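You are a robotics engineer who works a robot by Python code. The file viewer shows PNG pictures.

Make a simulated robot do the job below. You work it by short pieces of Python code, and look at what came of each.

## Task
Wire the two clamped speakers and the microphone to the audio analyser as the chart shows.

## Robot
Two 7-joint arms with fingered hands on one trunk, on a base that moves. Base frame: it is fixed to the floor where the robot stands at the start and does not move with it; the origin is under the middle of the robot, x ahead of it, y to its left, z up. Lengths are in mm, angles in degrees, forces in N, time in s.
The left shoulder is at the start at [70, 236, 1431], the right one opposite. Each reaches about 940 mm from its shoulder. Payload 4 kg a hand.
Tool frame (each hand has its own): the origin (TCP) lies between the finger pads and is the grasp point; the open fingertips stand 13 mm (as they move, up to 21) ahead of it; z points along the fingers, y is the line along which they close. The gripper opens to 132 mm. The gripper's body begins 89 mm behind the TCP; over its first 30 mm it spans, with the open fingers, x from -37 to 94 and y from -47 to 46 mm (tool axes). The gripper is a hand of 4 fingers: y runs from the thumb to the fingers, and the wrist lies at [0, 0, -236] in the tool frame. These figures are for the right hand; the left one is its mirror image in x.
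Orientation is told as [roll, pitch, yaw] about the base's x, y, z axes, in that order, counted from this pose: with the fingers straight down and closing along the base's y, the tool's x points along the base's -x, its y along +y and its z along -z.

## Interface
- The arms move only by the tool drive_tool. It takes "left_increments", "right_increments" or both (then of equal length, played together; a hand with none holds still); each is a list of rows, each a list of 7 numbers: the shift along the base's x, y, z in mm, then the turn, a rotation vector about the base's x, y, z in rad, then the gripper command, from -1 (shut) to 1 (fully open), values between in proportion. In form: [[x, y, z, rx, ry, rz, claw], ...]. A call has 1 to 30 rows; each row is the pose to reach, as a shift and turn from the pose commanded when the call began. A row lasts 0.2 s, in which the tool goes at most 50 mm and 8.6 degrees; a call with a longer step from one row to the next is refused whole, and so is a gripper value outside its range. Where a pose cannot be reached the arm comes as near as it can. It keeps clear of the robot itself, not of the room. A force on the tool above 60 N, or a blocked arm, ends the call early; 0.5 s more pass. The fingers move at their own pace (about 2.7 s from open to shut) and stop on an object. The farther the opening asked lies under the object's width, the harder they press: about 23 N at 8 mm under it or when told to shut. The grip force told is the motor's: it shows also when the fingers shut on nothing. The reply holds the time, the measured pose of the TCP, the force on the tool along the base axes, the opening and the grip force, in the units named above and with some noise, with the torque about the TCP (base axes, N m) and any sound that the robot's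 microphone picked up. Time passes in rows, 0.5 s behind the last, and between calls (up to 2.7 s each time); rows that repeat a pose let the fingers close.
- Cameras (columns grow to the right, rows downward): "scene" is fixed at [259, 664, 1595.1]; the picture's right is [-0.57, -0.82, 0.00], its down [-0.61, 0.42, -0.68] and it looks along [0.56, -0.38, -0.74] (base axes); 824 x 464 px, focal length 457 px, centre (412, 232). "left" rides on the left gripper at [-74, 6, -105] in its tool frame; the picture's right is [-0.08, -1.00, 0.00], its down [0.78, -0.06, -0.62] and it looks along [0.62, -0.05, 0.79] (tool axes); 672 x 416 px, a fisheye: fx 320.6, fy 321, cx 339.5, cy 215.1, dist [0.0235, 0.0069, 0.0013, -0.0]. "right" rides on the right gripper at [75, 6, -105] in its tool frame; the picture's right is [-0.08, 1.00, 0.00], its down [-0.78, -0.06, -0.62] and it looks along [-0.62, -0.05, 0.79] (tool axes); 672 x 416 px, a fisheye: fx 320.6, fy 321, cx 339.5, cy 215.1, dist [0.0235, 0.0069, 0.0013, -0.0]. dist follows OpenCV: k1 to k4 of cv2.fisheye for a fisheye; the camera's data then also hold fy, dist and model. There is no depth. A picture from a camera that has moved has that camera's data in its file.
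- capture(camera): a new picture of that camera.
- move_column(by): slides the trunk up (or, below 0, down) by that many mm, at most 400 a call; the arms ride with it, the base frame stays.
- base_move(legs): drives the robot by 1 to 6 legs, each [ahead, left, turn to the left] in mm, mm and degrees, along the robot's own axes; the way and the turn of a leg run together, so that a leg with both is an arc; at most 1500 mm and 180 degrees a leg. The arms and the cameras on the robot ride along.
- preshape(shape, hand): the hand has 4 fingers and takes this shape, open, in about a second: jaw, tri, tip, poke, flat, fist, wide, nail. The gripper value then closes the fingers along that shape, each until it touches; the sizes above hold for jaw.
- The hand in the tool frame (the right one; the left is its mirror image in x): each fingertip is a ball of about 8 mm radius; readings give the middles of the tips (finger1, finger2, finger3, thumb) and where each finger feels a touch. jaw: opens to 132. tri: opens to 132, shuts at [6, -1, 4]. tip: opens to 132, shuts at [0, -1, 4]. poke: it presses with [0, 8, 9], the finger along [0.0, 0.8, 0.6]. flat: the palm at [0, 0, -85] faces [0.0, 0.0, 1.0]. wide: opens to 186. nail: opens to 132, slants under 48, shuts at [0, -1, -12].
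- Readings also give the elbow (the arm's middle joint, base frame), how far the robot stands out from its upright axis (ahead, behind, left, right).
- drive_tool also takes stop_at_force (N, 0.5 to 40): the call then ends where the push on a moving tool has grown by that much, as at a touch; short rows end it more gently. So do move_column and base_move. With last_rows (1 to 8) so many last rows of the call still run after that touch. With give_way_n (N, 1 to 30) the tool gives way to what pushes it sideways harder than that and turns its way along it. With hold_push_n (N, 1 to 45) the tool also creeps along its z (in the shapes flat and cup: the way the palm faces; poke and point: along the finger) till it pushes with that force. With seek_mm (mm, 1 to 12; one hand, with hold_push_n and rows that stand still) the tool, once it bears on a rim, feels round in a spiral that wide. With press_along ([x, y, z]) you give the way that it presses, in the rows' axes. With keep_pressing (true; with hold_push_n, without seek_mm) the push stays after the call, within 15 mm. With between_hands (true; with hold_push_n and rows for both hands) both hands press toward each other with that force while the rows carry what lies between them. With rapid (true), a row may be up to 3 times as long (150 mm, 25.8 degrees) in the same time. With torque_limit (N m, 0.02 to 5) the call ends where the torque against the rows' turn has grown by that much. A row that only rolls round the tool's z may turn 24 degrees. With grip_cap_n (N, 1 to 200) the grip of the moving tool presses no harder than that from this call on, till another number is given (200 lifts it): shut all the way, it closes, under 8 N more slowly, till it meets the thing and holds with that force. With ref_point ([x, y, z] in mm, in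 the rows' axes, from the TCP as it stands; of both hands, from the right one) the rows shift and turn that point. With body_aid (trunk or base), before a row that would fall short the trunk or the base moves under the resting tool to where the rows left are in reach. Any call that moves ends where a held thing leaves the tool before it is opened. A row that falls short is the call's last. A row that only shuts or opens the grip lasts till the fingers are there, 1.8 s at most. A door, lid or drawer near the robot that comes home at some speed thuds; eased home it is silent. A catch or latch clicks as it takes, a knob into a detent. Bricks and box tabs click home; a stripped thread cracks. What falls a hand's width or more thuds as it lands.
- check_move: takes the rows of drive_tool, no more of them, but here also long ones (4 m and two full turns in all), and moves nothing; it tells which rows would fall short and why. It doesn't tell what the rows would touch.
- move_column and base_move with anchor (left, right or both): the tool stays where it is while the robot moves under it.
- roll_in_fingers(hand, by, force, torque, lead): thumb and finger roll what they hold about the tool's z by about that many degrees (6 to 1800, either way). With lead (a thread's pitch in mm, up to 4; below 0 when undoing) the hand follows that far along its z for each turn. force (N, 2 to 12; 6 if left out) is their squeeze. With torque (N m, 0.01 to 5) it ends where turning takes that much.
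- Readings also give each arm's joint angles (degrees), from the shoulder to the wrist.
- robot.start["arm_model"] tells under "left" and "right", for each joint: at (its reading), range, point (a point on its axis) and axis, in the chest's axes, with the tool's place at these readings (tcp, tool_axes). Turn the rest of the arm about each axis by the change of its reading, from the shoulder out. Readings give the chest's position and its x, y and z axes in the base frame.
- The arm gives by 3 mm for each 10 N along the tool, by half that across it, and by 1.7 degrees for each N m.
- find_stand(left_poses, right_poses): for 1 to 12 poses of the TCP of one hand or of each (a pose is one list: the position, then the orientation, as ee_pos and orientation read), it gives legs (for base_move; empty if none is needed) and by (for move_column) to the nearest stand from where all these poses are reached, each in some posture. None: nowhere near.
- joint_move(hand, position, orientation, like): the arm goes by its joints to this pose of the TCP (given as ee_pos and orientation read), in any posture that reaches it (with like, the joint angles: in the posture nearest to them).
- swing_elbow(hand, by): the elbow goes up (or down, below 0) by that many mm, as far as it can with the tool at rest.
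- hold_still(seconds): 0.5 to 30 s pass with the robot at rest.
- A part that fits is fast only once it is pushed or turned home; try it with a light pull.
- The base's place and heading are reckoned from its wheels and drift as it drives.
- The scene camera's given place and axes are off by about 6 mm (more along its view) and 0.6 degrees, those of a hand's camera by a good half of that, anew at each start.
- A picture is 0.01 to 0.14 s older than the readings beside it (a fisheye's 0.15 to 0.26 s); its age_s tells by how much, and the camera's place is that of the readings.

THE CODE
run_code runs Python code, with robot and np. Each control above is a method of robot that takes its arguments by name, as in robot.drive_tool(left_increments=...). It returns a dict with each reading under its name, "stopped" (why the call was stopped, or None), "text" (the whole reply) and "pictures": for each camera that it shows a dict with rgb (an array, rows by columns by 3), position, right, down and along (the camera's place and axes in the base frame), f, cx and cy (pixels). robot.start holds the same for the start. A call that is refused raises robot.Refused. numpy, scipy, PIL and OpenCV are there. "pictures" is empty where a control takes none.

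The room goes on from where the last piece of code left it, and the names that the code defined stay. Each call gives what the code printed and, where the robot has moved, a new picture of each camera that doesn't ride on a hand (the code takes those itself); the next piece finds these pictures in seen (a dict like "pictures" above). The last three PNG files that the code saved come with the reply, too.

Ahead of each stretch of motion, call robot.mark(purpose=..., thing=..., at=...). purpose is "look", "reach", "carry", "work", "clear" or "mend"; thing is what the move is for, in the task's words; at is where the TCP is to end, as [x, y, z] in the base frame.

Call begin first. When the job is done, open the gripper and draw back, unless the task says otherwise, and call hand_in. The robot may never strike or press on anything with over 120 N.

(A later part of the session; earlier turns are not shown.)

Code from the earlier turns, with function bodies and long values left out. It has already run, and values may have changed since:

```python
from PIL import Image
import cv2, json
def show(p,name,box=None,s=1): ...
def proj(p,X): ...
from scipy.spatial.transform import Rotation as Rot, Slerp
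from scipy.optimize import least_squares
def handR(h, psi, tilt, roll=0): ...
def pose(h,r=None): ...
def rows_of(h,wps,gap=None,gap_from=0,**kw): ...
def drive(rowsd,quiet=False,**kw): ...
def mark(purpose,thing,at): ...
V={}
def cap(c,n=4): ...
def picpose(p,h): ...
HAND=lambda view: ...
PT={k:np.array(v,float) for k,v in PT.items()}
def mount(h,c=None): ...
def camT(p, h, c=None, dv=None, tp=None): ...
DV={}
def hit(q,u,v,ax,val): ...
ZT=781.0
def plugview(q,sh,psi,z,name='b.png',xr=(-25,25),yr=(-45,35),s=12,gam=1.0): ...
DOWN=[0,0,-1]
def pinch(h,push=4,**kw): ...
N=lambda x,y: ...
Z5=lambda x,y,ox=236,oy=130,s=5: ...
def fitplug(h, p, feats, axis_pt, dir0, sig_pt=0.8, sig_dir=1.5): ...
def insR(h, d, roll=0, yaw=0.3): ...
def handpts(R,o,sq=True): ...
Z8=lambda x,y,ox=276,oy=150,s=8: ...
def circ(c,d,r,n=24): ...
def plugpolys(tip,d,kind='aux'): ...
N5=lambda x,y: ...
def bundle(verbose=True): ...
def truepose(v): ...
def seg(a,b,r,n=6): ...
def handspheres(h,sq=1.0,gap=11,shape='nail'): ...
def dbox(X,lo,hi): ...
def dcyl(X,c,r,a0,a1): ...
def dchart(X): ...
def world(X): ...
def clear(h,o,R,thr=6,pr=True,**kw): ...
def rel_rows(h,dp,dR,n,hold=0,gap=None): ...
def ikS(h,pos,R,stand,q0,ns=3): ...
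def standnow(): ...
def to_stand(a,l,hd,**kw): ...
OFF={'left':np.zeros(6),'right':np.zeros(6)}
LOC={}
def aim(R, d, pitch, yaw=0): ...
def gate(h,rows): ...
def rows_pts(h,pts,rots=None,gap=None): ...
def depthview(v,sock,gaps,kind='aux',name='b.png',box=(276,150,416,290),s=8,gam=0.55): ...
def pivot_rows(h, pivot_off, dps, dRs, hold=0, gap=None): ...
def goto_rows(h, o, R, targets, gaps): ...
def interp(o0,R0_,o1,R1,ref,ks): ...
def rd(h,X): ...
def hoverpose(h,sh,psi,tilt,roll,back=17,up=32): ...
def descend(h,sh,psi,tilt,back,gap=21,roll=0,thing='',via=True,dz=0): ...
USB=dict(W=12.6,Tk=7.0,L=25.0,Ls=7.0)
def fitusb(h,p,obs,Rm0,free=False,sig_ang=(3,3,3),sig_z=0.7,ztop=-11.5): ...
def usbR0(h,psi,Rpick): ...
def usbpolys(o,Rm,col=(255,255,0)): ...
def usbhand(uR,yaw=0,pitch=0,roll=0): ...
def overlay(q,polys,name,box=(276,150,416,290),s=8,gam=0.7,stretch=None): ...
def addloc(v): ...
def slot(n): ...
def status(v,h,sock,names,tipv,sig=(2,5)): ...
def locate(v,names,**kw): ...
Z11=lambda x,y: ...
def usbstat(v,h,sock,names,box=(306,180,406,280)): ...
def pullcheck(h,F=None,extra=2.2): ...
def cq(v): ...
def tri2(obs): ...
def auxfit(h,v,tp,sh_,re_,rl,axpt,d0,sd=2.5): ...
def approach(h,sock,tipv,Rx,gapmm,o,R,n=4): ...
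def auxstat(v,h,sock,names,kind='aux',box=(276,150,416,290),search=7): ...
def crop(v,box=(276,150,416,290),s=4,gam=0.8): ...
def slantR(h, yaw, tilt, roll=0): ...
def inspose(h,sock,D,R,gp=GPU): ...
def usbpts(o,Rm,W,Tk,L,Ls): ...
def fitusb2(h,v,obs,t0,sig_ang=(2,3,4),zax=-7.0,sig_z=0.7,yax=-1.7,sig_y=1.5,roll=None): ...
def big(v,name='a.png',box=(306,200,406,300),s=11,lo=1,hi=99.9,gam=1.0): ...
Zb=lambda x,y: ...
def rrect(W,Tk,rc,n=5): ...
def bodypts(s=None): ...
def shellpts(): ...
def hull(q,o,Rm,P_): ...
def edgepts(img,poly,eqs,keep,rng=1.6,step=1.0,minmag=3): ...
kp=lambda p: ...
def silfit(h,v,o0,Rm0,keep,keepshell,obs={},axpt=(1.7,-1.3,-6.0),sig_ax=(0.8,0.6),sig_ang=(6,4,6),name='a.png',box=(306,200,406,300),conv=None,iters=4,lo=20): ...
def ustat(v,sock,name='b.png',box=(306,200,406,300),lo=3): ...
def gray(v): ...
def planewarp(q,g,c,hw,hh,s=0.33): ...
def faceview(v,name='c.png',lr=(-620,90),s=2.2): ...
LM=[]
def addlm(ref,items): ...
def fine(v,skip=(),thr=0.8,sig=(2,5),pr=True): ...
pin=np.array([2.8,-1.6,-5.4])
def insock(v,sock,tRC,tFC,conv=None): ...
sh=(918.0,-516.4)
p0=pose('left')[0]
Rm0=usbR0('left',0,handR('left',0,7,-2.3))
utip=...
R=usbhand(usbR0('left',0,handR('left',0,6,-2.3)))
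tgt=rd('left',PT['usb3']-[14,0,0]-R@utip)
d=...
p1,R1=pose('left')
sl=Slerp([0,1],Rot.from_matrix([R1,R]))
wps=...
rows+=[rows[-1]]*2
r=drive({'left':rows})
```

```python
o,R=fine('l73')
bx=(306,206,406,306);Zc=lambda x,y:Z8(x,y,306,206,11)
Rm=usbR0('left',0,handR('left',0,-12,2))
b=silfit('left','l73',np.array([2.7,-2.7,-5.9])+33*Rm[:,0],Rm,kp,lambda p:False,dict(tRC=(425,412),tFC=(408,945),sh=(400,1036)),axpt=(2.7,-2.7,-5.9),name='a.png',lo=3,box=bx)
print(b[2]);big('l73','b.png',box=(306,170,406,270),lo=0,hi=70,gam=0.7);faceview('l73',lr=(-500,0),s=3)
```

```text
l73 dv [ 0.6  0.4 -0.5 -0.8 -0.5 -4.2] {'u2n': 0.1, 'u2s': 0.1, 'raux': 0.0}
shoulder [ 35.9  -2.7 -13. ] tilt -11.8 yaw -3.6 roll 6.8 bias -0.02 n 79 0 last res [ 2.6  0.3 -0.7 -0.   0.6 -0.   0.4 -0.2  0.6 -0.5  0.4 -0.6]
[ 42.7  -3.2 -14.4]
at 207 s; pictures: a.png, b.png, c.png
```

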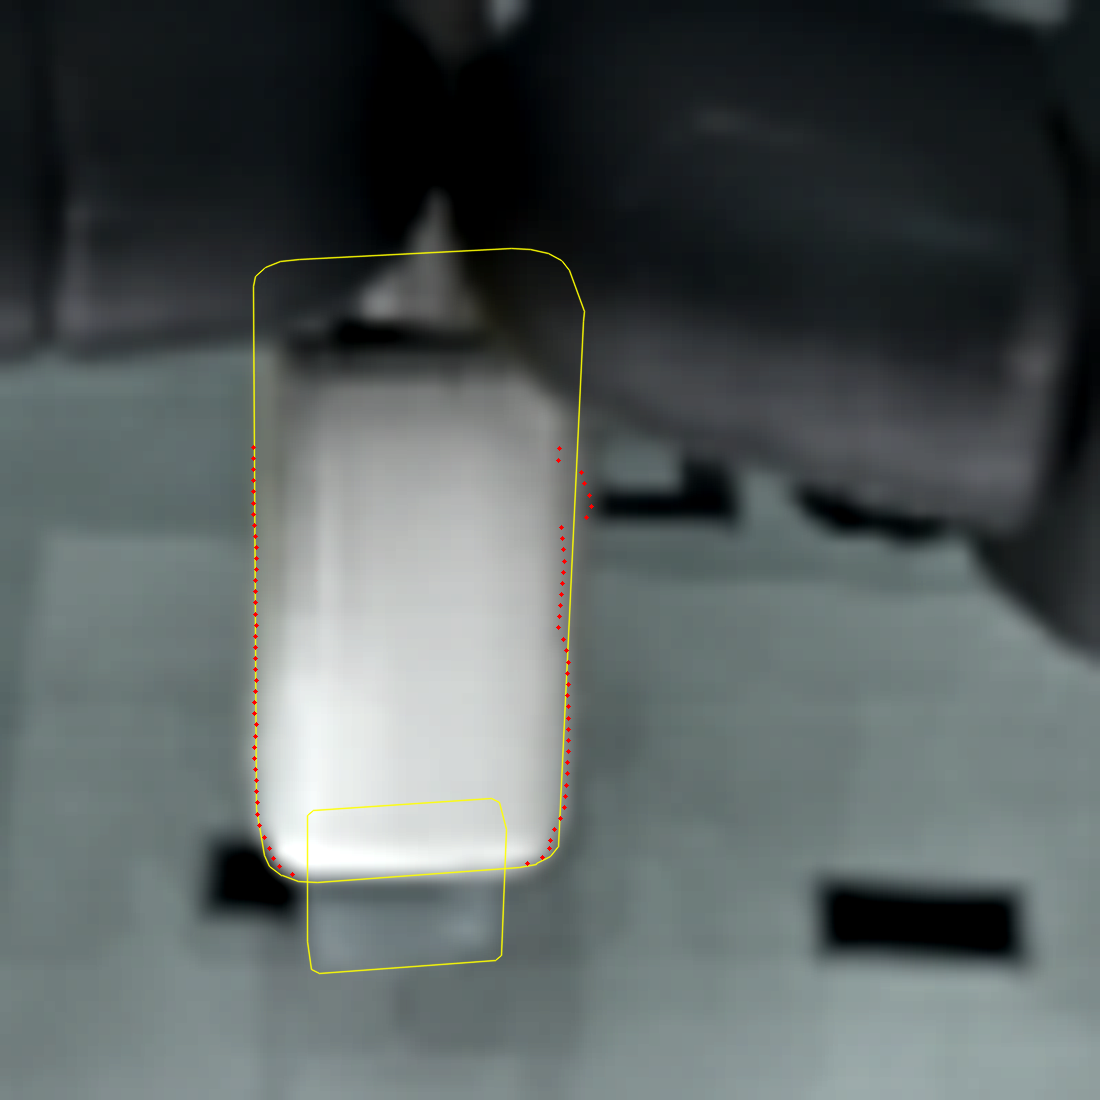

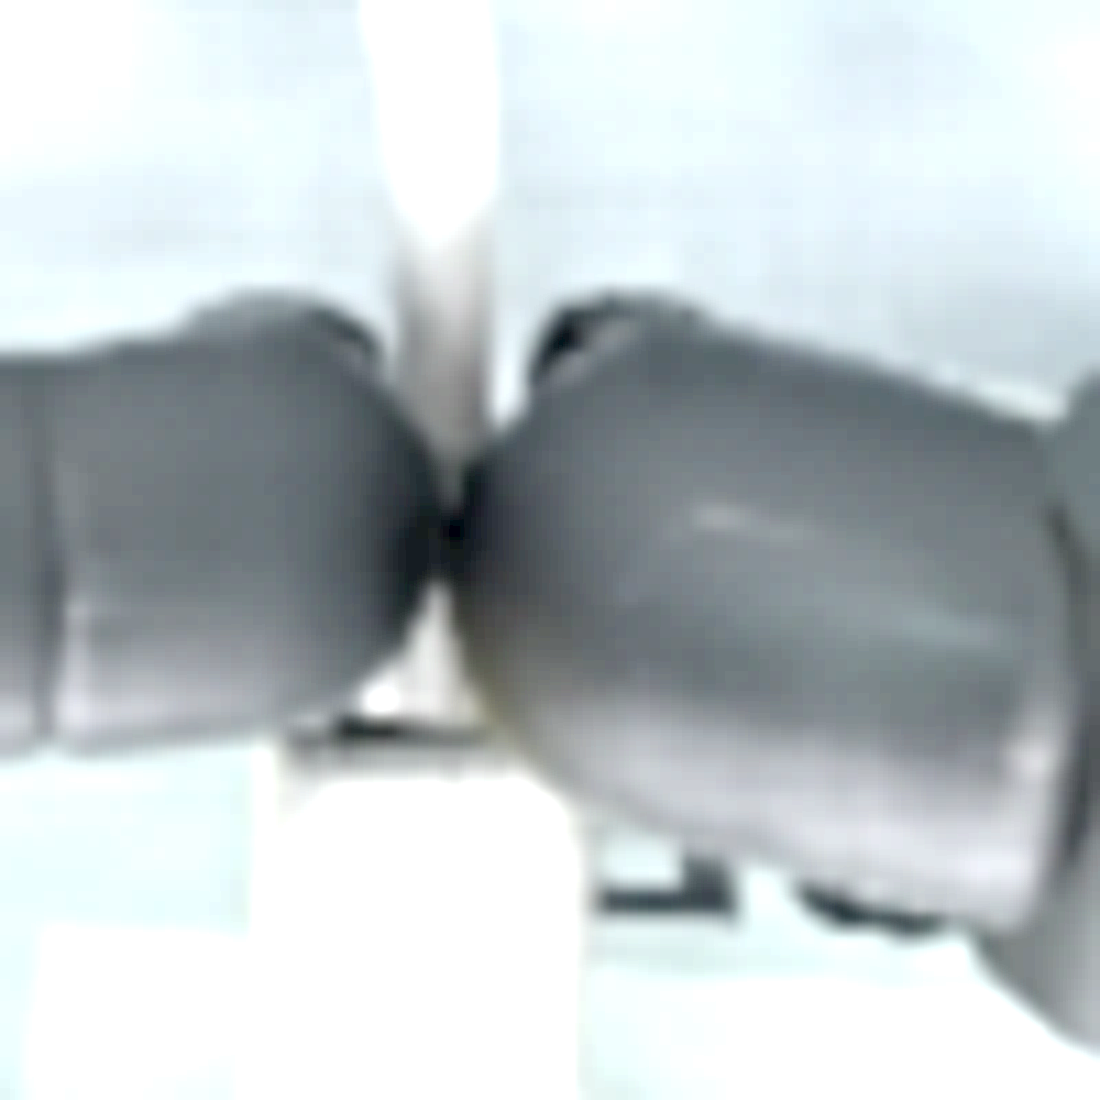

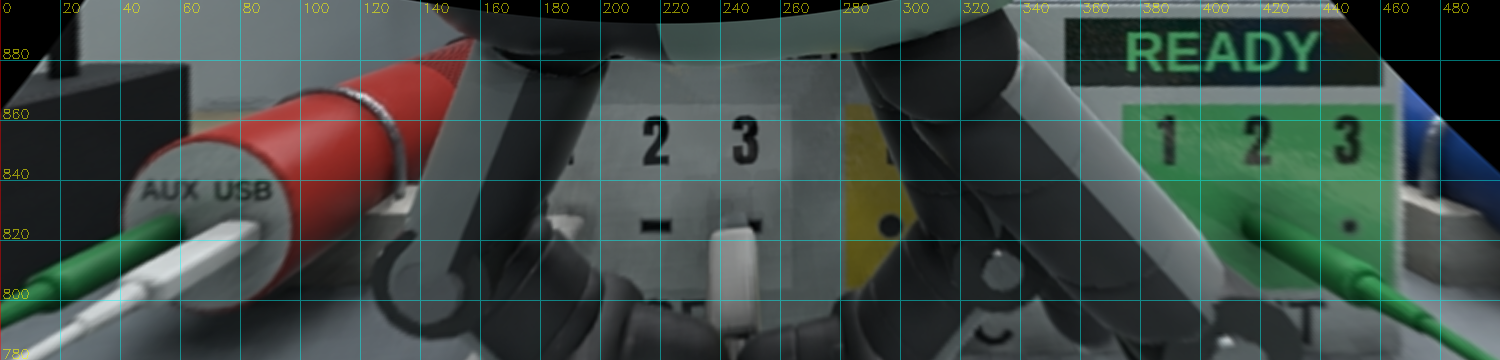

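```python
uo,uR,utip=b
d0=DV['l73'].copy();o,R=locate('l73',['usb2','mic1','out3'],sig=(2,5))
def fine(v,skip=(),thr=0.8,sig=(2,5),pr=True,socks=()):
    h=HAND(v);p=V[v];tp=picpose(p,h);extra=[]
    if socks:
        locate(v,list(socks),sig=sig);extra=[(n,PT[n],uv,1) for n,uv in LOC[v]]
    dv=DV.get(v,OFF[h]).copy();g=gray(v);S=0.33
    for it,m in enumerate((3.3,1.65,1.0)):
        q=camT(p,h,dv=dv,tp=tp);obs=list(extra)
        for nm,c,hw,hh,t in LM:
            if nm in skip: continue
            n=int(round(m/S));im,ok=planewarp(q,g,c,hw+n*S,hh+n*S)
            if not ok: continue
            im=im[:t.shape[0]+2*n,:t.shape[1]+2*n]
            cc=cv2.matchTemplate(im,t,cv2.TM_CCOEFF_NORMED);i,j=np.unravel_index(cc.argmax(),cc.shape)
            if cc[i,j]<thr or i in (0,cc.shape[0]-1) or j in (0,cc.shape[1]-1): continue
            sub=lambda a,b,c_:0.5*(a-c_)/(a-2*b+c_)
            d=np.array([0,(j+sub(*cc[i,j-1:j+2])-n)*S,(i+sub(*cc[i-1:i+2,j])-n)*S]);obs.append((nm,c,proj(q,c+d),cc[i,j]))
        def f(x):
            q=camT(p,h,dv=x,tp=tp)
            return np.r_[np.concatenate([(proj(q,c)-uv)/0.2 for _,c,uv,_ in obs]),(x[:3]-OFF[h][:3])/sig[0],(x[3:]-OFF[h][3:])/sig[1]]
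        s=least_squares(f,dv,loss='soft_l1');dv=s.x
    DV[v]=dv;q=camT(p,h,dv=dv,tp=tp)
    if pr: print(v,'dv',dv,{nm:round(float(np.linalg.norm(proj(q,c)-uv)),1) for nm,c,uv,cc in obs})
    return truepose(v)
o,R=fine('l73',socks=['usb2','mic1','out3'])
addlm('l73',[('u3n',1044.4,-248.9,853,7,10),('o2n',1044.4,-419.5,853,7,10),('o3n',1044.4,-449.6,853,7,10),('o3s',1044.4,-449.6,824.6,6,6),('REA',1044.4,-392,883,18,9),('DY',1044.4,-426,883,13,9),('rusb',1044.0,-81,837,11,5)])
for pitch in (4,6,8,10):
    Rx=usbhand(uR,yaw=0,pitch=pitch,roll=0);ox=PT['usb3']+[1,0,0]-Rx@utip;print(pitch,round(np.degrees(np.arcsin(Rx[0,2])),1),end='');clear('left',ox,Rx,gap=3,thr=10)
Rx=usbhand(usbR0('left',0,handR('left',-3,5,5)));clear('left',PT['usb3']-[29,0,0]-Rx@pin,Rx,gap=3,thr=10);
```

```text
dv [ 0.4  0.2 -0.5 -0.1  0.  -2.6] {'usb2': 0.1, 'mic1': 0.1, 'out3': 0.1}
dv [ 0.4  0.2 -0.5 -0.1  0.  -2.6] {'usb2': 0.1, 'mic1': 0.1, 'out3': 0.1}
l73 dv [ 0.6  0.3 -0.5 -0.5  0.3 -3.8] {'usb2': 0.1, 'mic1': 0.2, 'out3': 0.1, 'u2n': 0.3, 'u2s': 0.0, 'raux': 0.0}
4 -7.9   clear: [(0.9, 'spNprox', 'ana'), (1.3, 'palm', 'ana'), (8.2, 'spNdist', 'ana')]
6 -5.9   clear: [(2.9, 'palm', 'ana'), (3.4, 'spNprox', 'ana'), (9.3, 'spNdist', 'ana'), (9.9, 'spNdist', 'table')]
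8 -3.9   clear: [(4.7, 'palm', 'ana'), (5.9, 'spNprox', 'ana'), (9.0, 'spNdist', 'table')]
10 -1.9   clear: [(6.8, 'palm', 'ana'), (8.2, 'spNdist', 'table'), (8.5, 'spNprox', 'ana'), (9.9, 'spCdist', 'table')]
   clear: [(3.6, 'spNdist', 'ana'), (4.6, 'spNprox', 'ana')]
at 207 s; pictures: none, as the robot has not moved
```

```python
Rx=usbhand(uR,yaw=0,pitch=6.5,roll=0);rv=Rot.from_matrix(Rx@R.T).as_rotvec();print(np.degrees(rv))
e=PT['usb3']-(o+R@utip);print(e);tz=e[2]-0.9;ea=e[0]-3.5
mark('work','white USB plug into USB 3',PT['usb3']-[29,0,0]-Rx@pin)
ks=(0.2,0.5,0.8,1,1,1)
dps=[(ea*a_,e[1]*k,tz*k) for a_,k in zip((0.1,0.25,0.45,0.65,0.85,1),ks)]
rows=pivot_rows('left',R@utip,dps,[rv*k for k in ks],hold=2);gate('left',rows)
r=drive({'left':rows})
V['l74']=cap('left',30);o,R=fine('l74',skip=('u1s','m2s'));ustat('l74','usb3',box=bx)
b=silfit('left','l74',uo,uR,kp,lambda p:True,dict(tRC=(425,412)),axpt=(2.7,-2.7,-5.9),name='a.png',lo=3,box=bx);print(b[2])
```

```text
[ 9.1 11.3 -1.9]
[ 13.8  -4.1 -12.3]
left t 208.8 pos [ 998.2 -248.2  813.8] F [ 0.3 -0.7 -0.3] M [ 1.  0. -1.] gap 0.0 grip 4.4 q [  76.   19. -108.   76.  -74.   -5.   66.] elb [ 913.  -50. 1248.]
  | left_touch: [-, [3.8, 0.3, -6.0], -, [4.1, -5.3, -6.0]]
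  | left joints allow a turn about the tool's z of: [250.0, -110.0]
l74 dv [-0.5  0.3  0.  -0.5 -0.6 -2.8] {'u2n': 0.2, 'u2s': 0.2, 'o1s': 0.0, 'raux': 0.0, 'UT': 0.1, 'u3n': 0.0, 'rusb': 0.1}
socket-tip [ 4.6 -1.7  0.7] rpy [-0.1 -6.8  0.6]
shoulder [ 36.4  -3.  -11.2] tilt -8.8 yaw -2.4 roll 6.6 bias 0.27 n 49 24 last res [ 1.4  0.1  0.   0.8 -0.1  0.5  1.5  0.3]
[ 43.3  -3.3 -12.3]
at 209 s; pictures: scene, b.png, a.png
```

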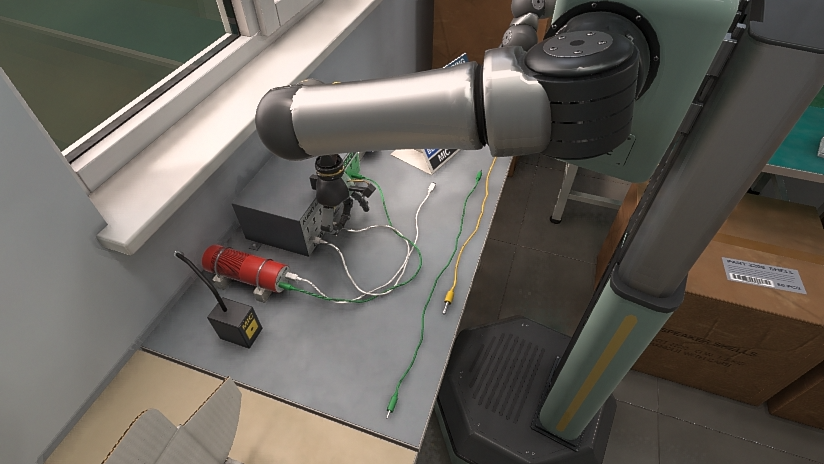

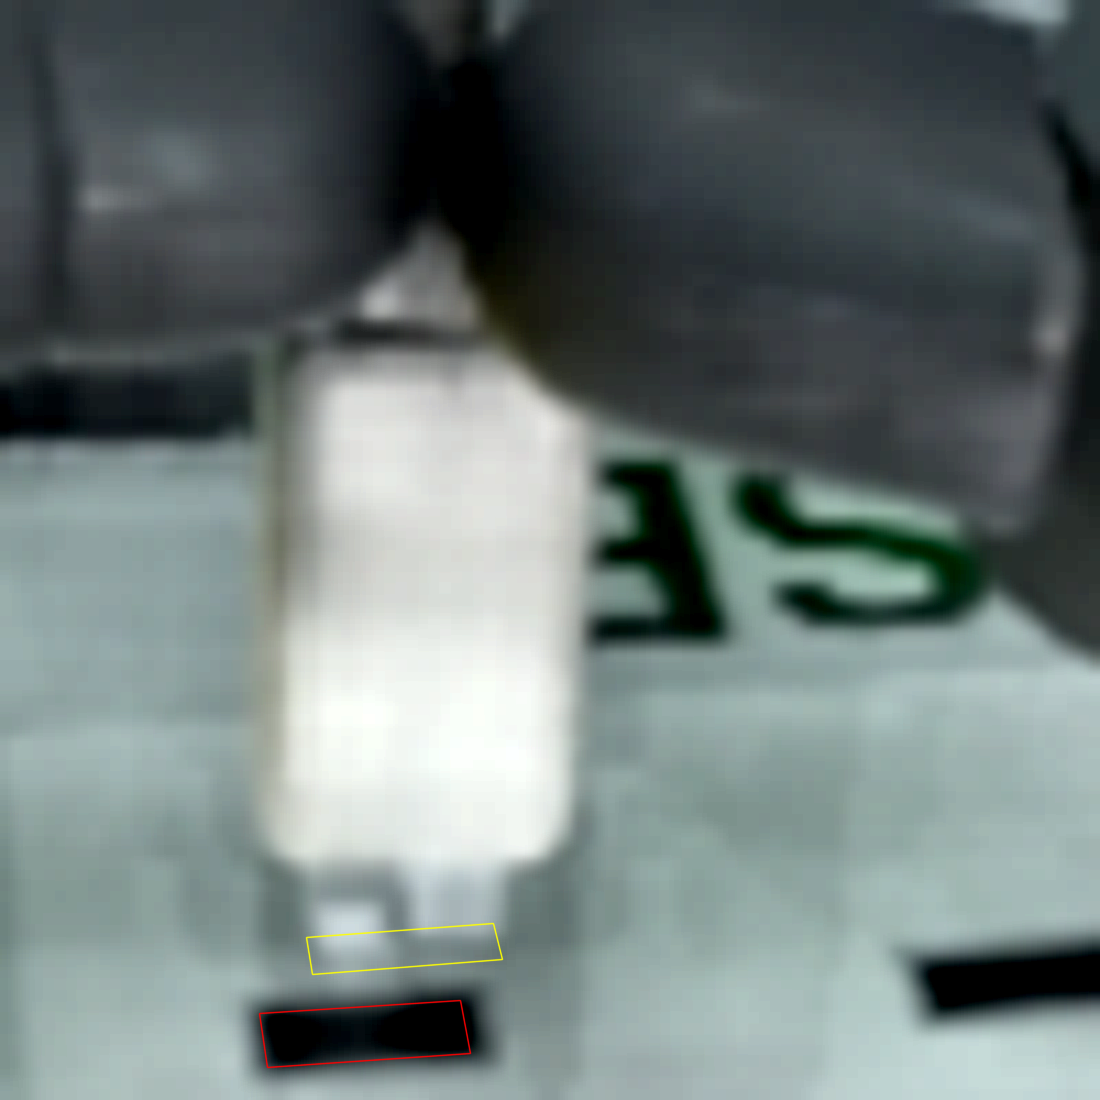

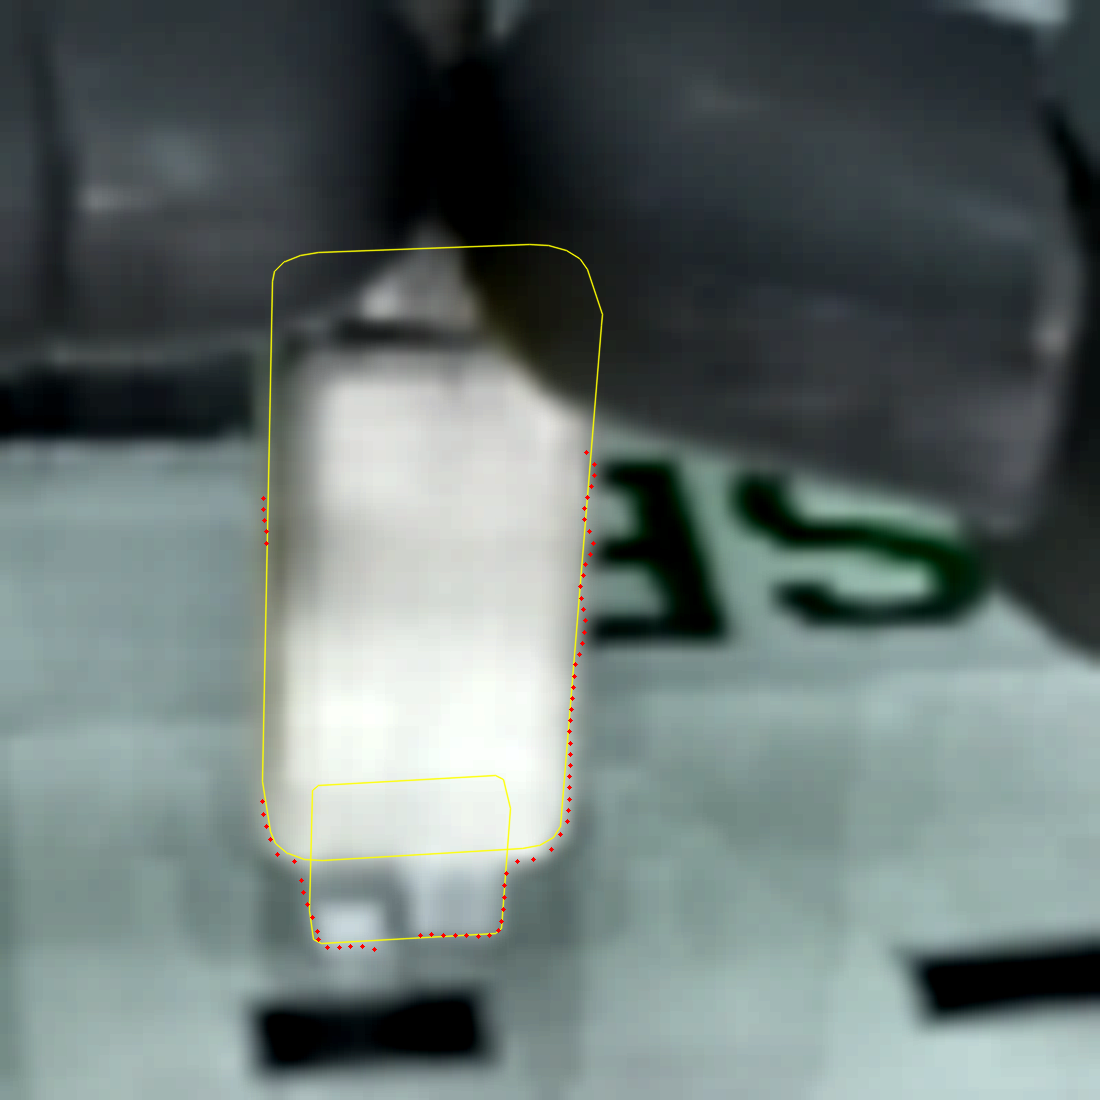

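```python
uR=b[1]@Rot.from_euler('x',1.6,degrees=True).as_matrix();print(np.degrees(np.arcsin(uR[2,1])))
utip=np.array([43.0,-3.3,-12.6]);uo=utip-7*uR[:,0]
e=PT['usb3']-(o+R@utip);print(e,Rot.from_matrix(R@uR).as_euler('xyz',degrees=True))
rl=Rot.from_matrix(R@uR).as_euler('xyz')[0];d=e+[-1.0,0.1,-0.6]
rows=pivot_rows('left',R@utip,[d*[a_,k,k] for a_,k in ((0.2,0.5),(0.5,1),(0.8,1),(1,1))],[np.array([-rl*k,0,0]) for k in (0.5,1,1,1)],hold=2)
r=drive({'left':rows},stop_at_force=1.8)
V['l75']=cap('left',30);o,R=fine('l75',skip=('u1s','m2s'));ustat('l75','usb3',box=bx);big('l75',box=bx,lo=3)
```

```text
4.997496950480927
[ 4.5 -2.   2.5] [ 1.7 -3.6 -0.2]
left t 210.2 pos [1000.7 -249.9  815.6] F [ 0.1 -0.1 -0.1] M [-3. -2.  0.] gap 0.0 grip 3.9 q [  76.   20. -107.   76.  -72.   -5.   65.] elb [ 919.  -45. 1247.]
  | left_touch: [-, [2.8, 0.2, -4.7], -, [4.4, -5.5, -5.7]]
  | left joints allow a turn about the tool's z of: [250.0, -110.0]
l75 dv [-0.8 -0.6 -1.3 -0.1 -1.3 -3. ] {'u2n': 0.2, 'u2s': 0.2, 'o1s': 0.1, 'raux': 0.0, 'UT': 0.1, 'u3n': 0.1, 'o3s': 0.1, 'rusb': 0.1}
socket-tip [ 1.5 -0.2  1.2] rpy [-0.1 -3.6 -0.6]
at 210 s; pictures: scene, b.png, a.png
```

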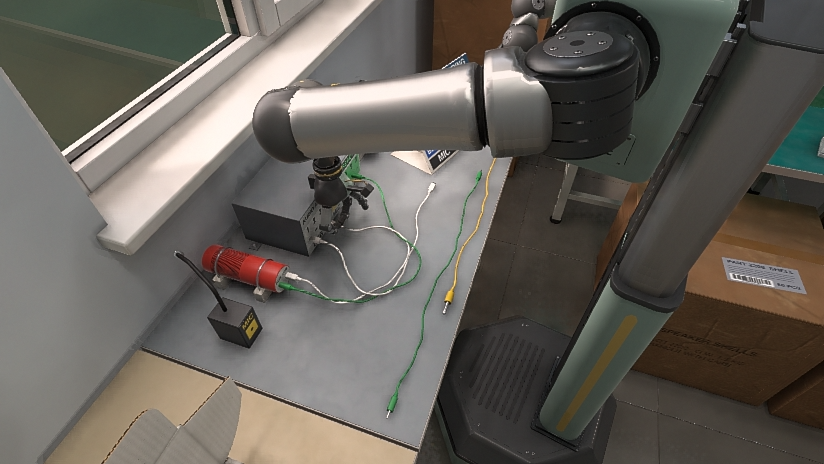

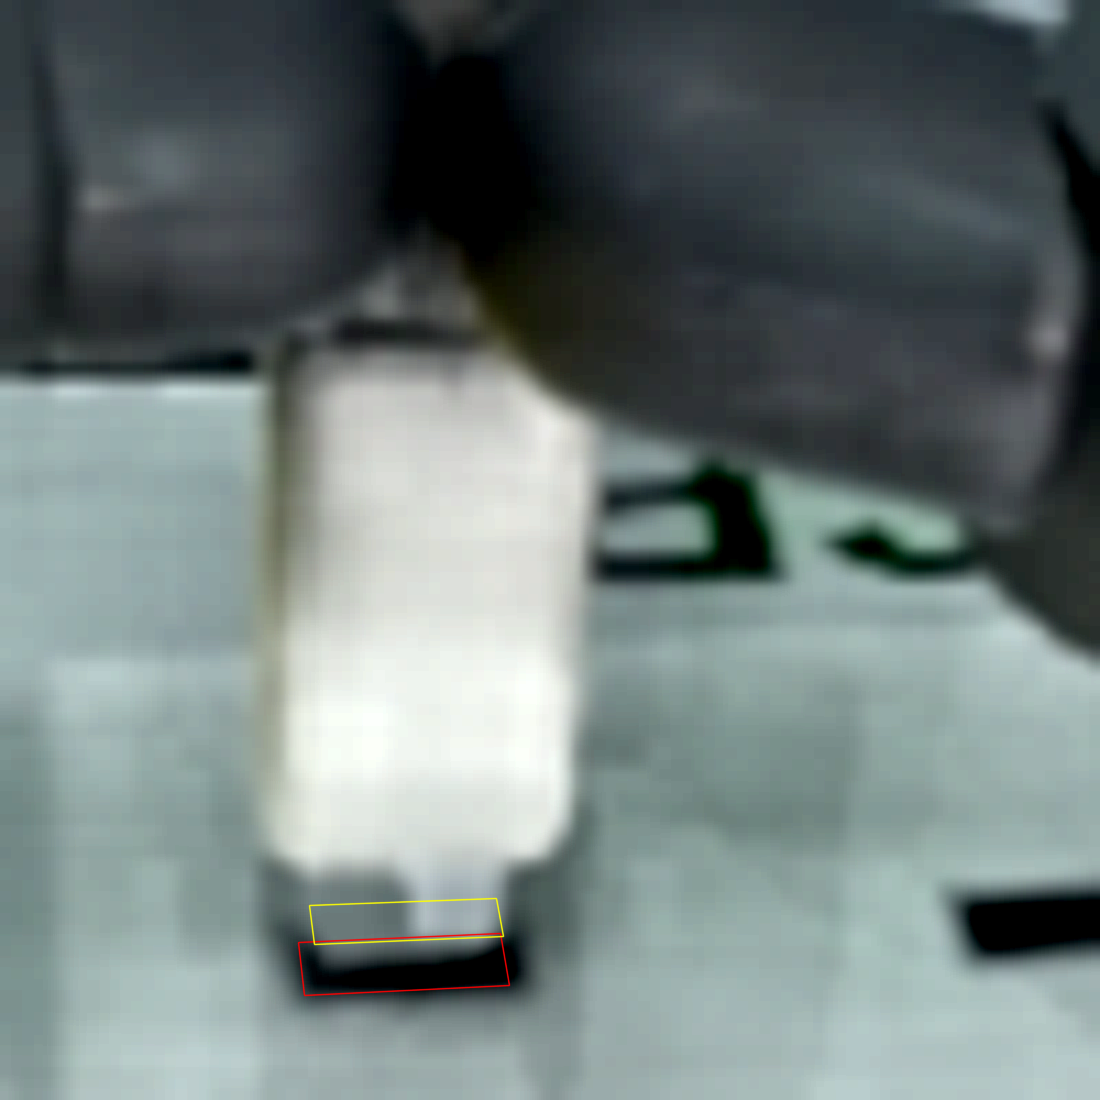

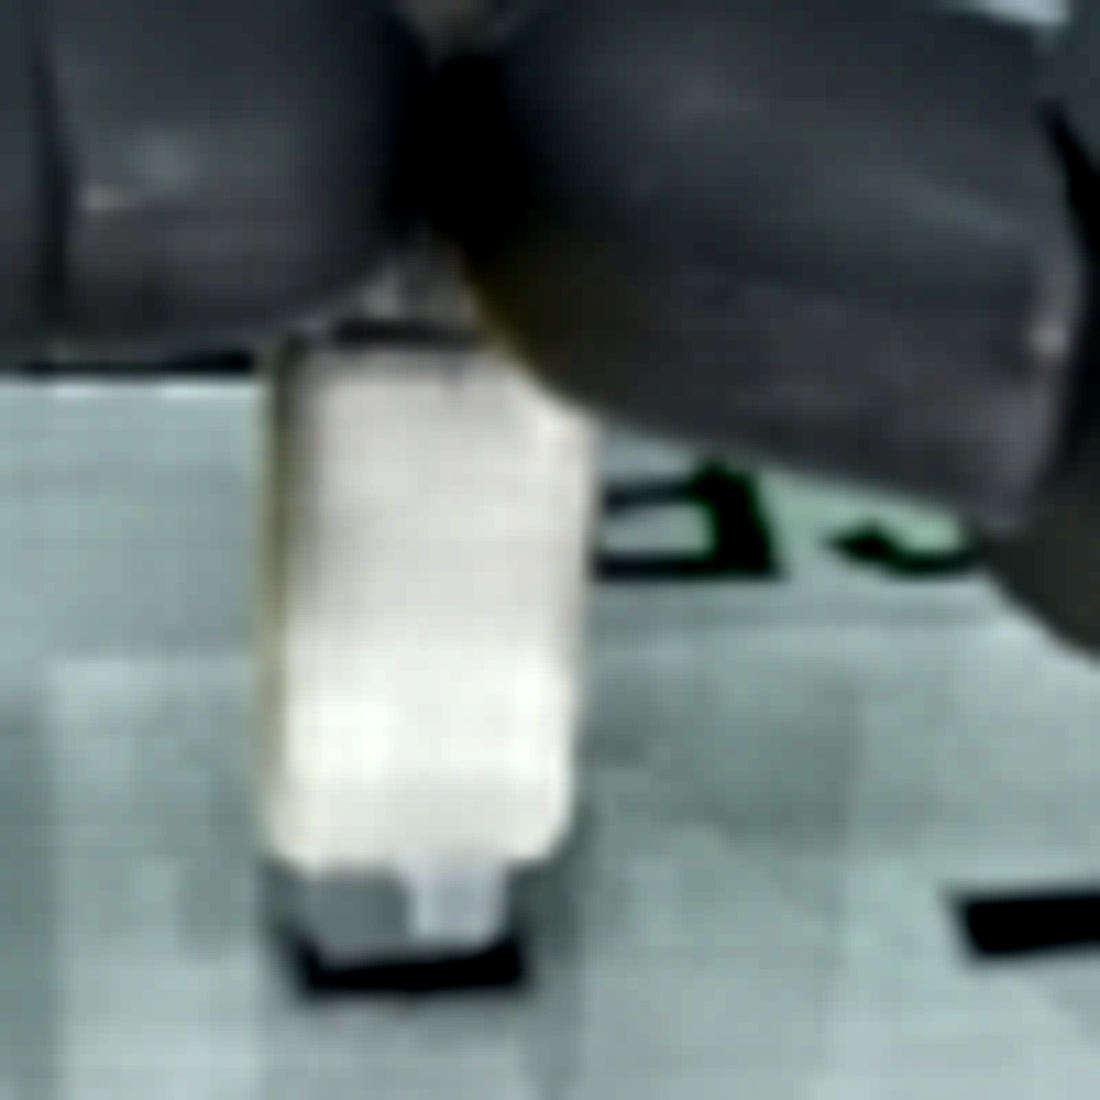

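```python
pts=[(0.5*k,0,min(0.7,0.25*k)+max(0,0.15*(k-4))) for k in range(1,9)];pts+=[pts[-1]]*2
r=drive({'left':rows_pts('left',pts)},stop_at_force=2.0)
V['l76']=cap('left',30);o,R=fine('l76',skip=('u1s','m2s'));ustat('l76','usb3',box=bx);big('l76',box=bx,lo=3)
pin=np.array([3.3,-2.5,-6.3]);print('pinch - socket',o+R@pin-PT['usb3'],'tilt',np.degrees(np.arcsin(R[0,2])))
```

```text
STOPPED stopped in row 7 (left hand): the force on the tool changed by as much as was asked; the commanded pose now lies on the row's line, as far along as the tool got
left t 212.1 pos [1004.6 -250.7  815.9] F [0.2 0.6 0.4] M [2. 4. 3.] gap 0.0 grip 5.7 q [  77.   20. -107.   76.  -72.   -4.   65.] elb [ 913.  -50. 1245.]
  | left_touch: [-, [2.1, 0.1, -5.8], -, [4.8, -4.7, -5.0]]
  | left joints allow a turn about the tool's z of: [250.0, -110.0]
  | stopped in row 7 (left hand): the force on the tool changed by as much as was asked; the commanded pose now lies on the row's line, as far along as the tool got
l76 dv [-1.  -0.5 -0.8 -0.2 -1.  -3. ] {'u2n': 0.2, 'u2s': 0.2, 'o1s': 0.0, 'raux': 0.0, 'UT': 0.1, 'u3n': 0.1, 'o3s': 0.0, 'rusb': 0.1}
socket-tip [-1.3  0.9  0.3] rpy [-0.1 -3.7 -0.6]
pinch - socket [-38.7   0.4  -3. ] tilt -5.019880396719435
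at 212 s; pictures: scene, b.png, a.png
```

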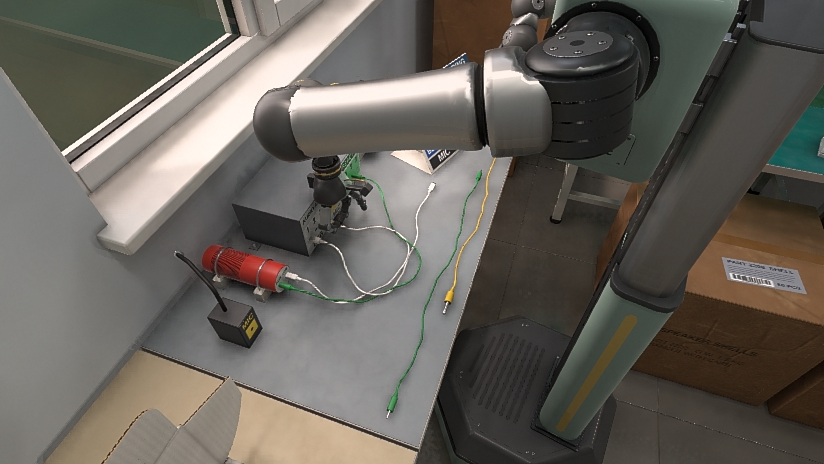

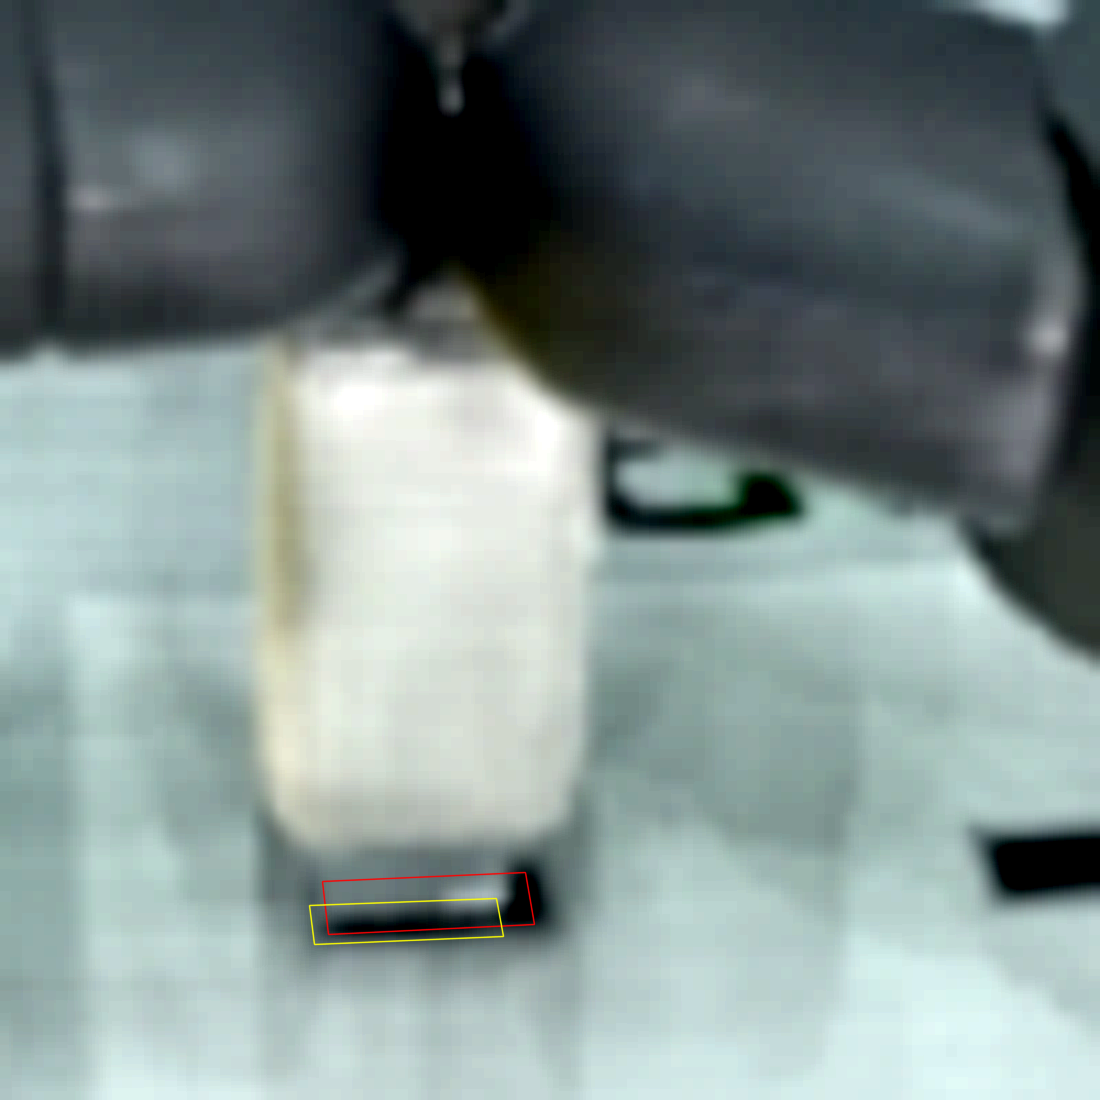

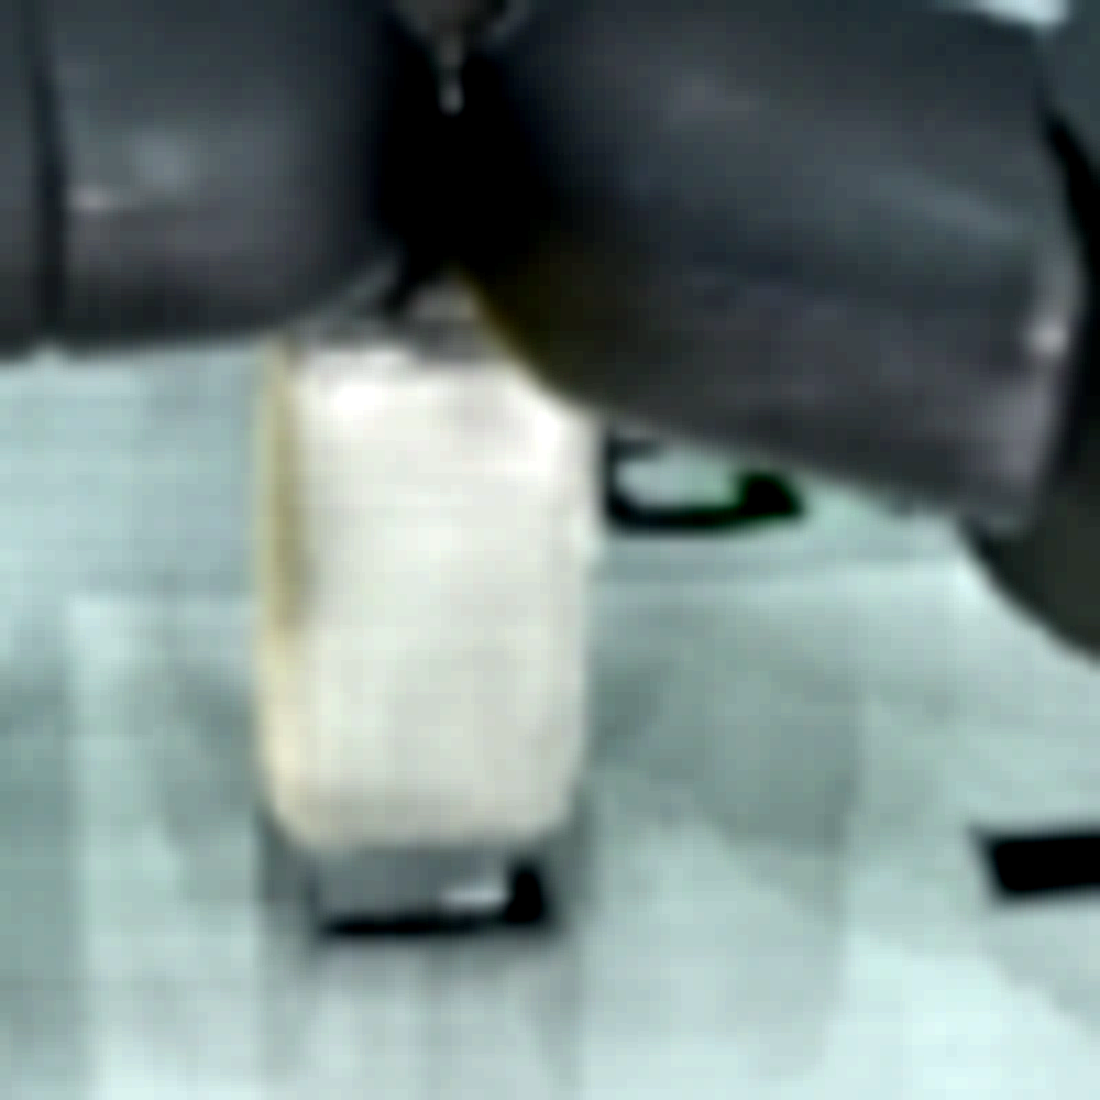

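```python
n=8
dps=[(0.85*k,0.5*min(1,k/3),3.8*min(1,k/5)) for k in range(1,n+1)];rvs=[np.radians([0,-9.5*min(1,k/7),0]) for k in range(1,n+1)]
rows=pivot_rows('left',R@pin,dps,rvs,hold=2);gate('left',rows)
r=drive({'left':rows},stop_at_force=9)
V['l77']=cap('left',30);o,R=fine('l77',skip=('u1s','m2s'));ustat('l77','usb3',box=bx);big('l77',box=bx,lo=3)
print('pinch - socket',o+R@pin-PT['usb3'],'tilt',np.degrees(np.arcsin(R[0,2])),r['left_fingertips'])
```

```text
left t 214.2 pos [1007.6 -251.9  817.1] F [-8.4 -0.  -0.7] M [-1. -3.  5.] gap 0.0 grip 9.2 q [  77.   22. -108.   85.  -70.  -15.   71.] elb [ 913.  -28. 1247.]
  | left_touch: [-, [2.5, 0.5, -5.1], -, [3.4, -5.1, -4.9]]
  | left joints allow a turn about the tool's z of: [260.0, -110.0]
l77 dv [ 0.2 -0.6 -0.5 -2.2 -0.9 -3.8] {'u2n': 0.1, 'u2s': 0.1, 'o1s': 0.0, 'raux': 0.1, 'UT': 0.0, 'u3n': 0.3, 'o2n': 0.2, 'o3s': 0.1, 'REA': 0.1, 'rusb': 0.0}
socket-tip [-3.1  1.  -8.7] rpy [  0.  -12.6  -0.4]
pinch - socket [-36.1   0.2  -0.2] tilt 3.847627959340897 [[-23.3, 77.8, 2.9], [-0.4, 6.2, -10.2], [23.5, 78.7, 4.2], [0.6, -11.6, -11.8]]
at 214 s; pictures: scene, b.png, a.png
```

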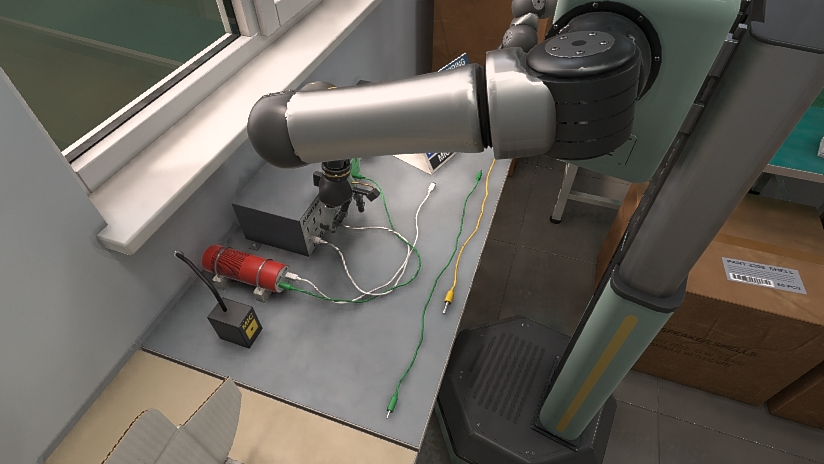

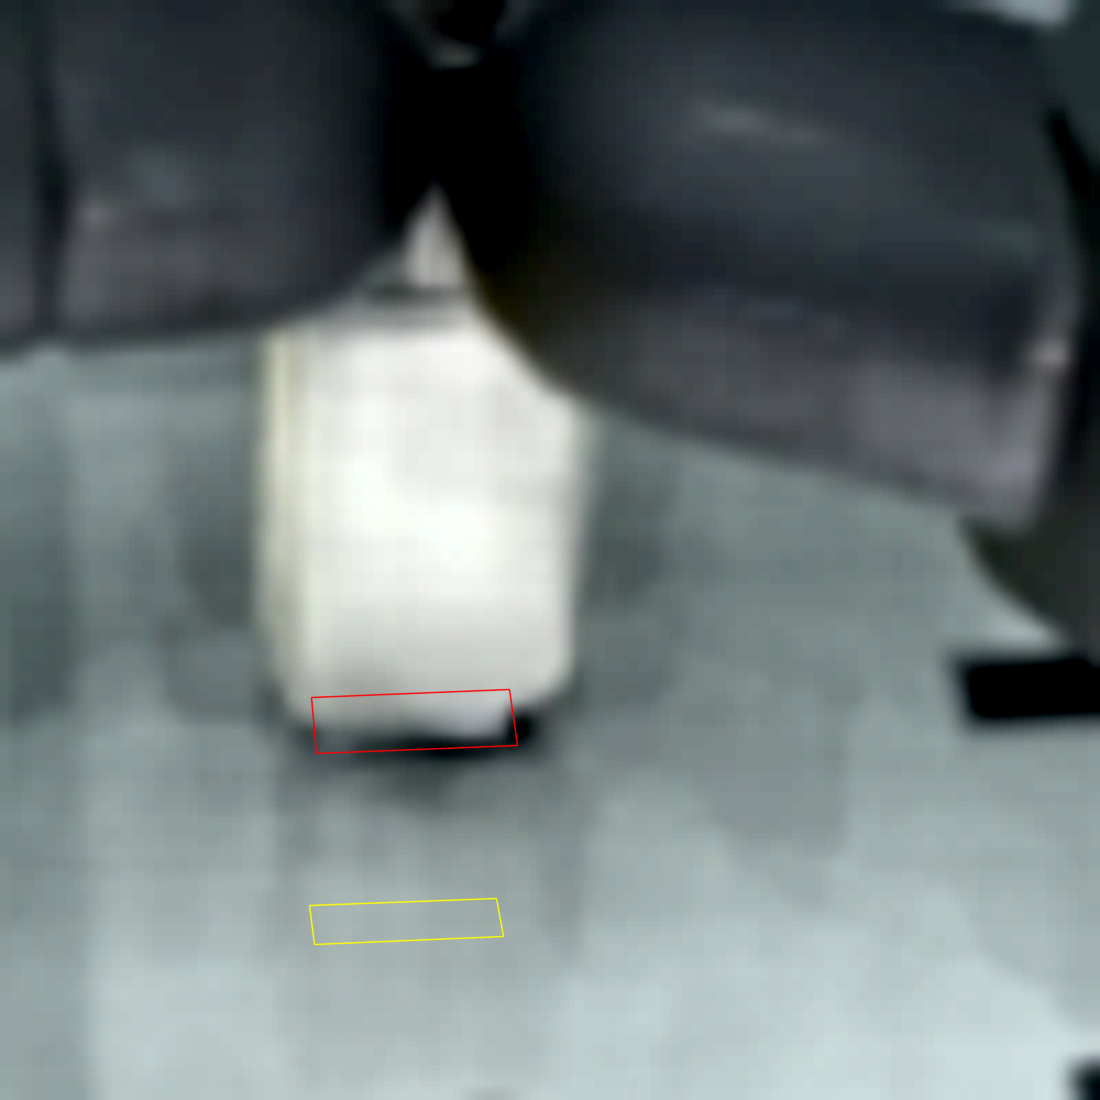

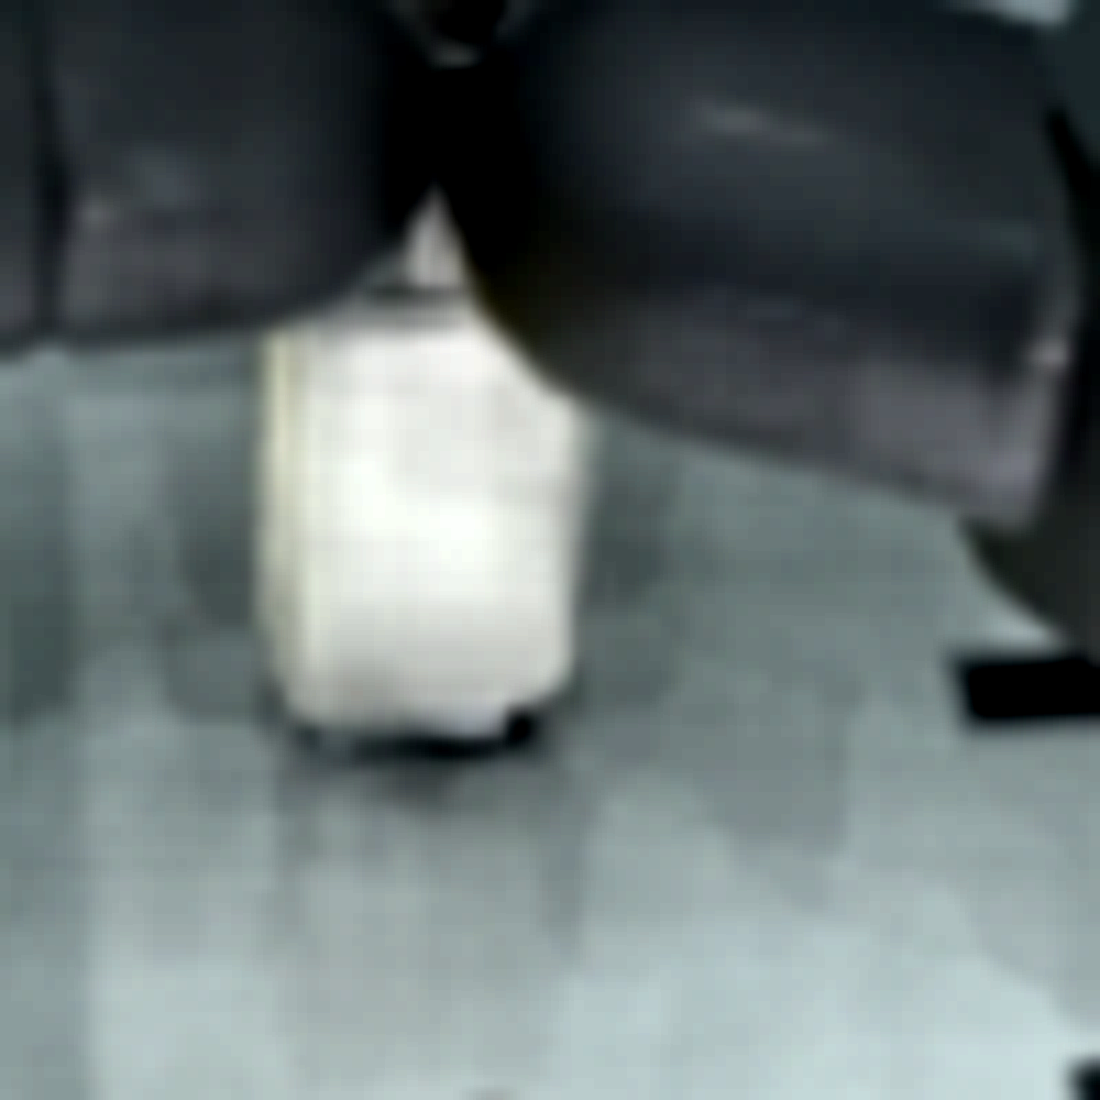

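```python
n=10
dps=[(1.0*k,0.0,0.05*k) for k in range(1,n+1)];rvs=[np.radians([0,-1.5*min(1,k/4),0]) for k in range(1,n+1)]
rows=pivot_rows('left',R@pin,dps,rvs,hold=2);gate('left',rows)
r=drive({'left':rows},stop_at_force=9)
V['l78']=cap('left',20);o,R=fine('l78',skip=('u1s','m2s'));ustat('l78','usb3',box=bx)
print('pinch - socket',o+R@pin-PT['usb3'],'tilt',np.degrees(np.arcsin(R[0,2])),r['left_fingertips'])
```

```text
STOPPED stopped in row 11 (left hand): the force on the tool changed by as much as was asked; the commanded pose now lies on the row's line, as far along as the tool got
left t 216.9 pos [1012.3 -249.8  819.1] F [-3.5  1.7  1.7] M [-1. -2.  2.] gap 0.0 grip 9.1 q [  77.   23. -108.   85.  -69.  -17.   71.] elb [ 913.  -28. 1247.]
  | left_touch: [-, [3.3, 0.1, -5.0], -, [4.9, -6.9, -4.6]]
  | left joints allow a turn about the tool's z of: [260.0, -110.0]
  | heard: snap
  | stopped in row 11 (left hand): the force on the tool changed by as much as was asked; the commanded pose now lies on the row's line, as far along as the tool got
l78 dv [-0.3 -1.   0.6 -1.2 -2.7 -2.9] {'u2n': 0.3, 'o1s': 0.0, 'raux': 0.0, 'UT': 0.1, 'u3n': 0.2, 'o2n': 0.2, 'o3s': 0.1, 'REA': 0.1, 'rusb': 0.1}
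socket-tip [ -8.5   0.5 -10.5] rpy [  0.2 -14.3  -0.5]
pinch - socket [-30.4   0.7   0.5] tilt 5.47713897974849 [[-23.3, 77.8, 2.9], [-0.8, 6.0, -11.0], [23.5, 78.7, 4.2], [0.2, -12.4, -11.3]]
at 217 s; pictures: scene, b.png
```

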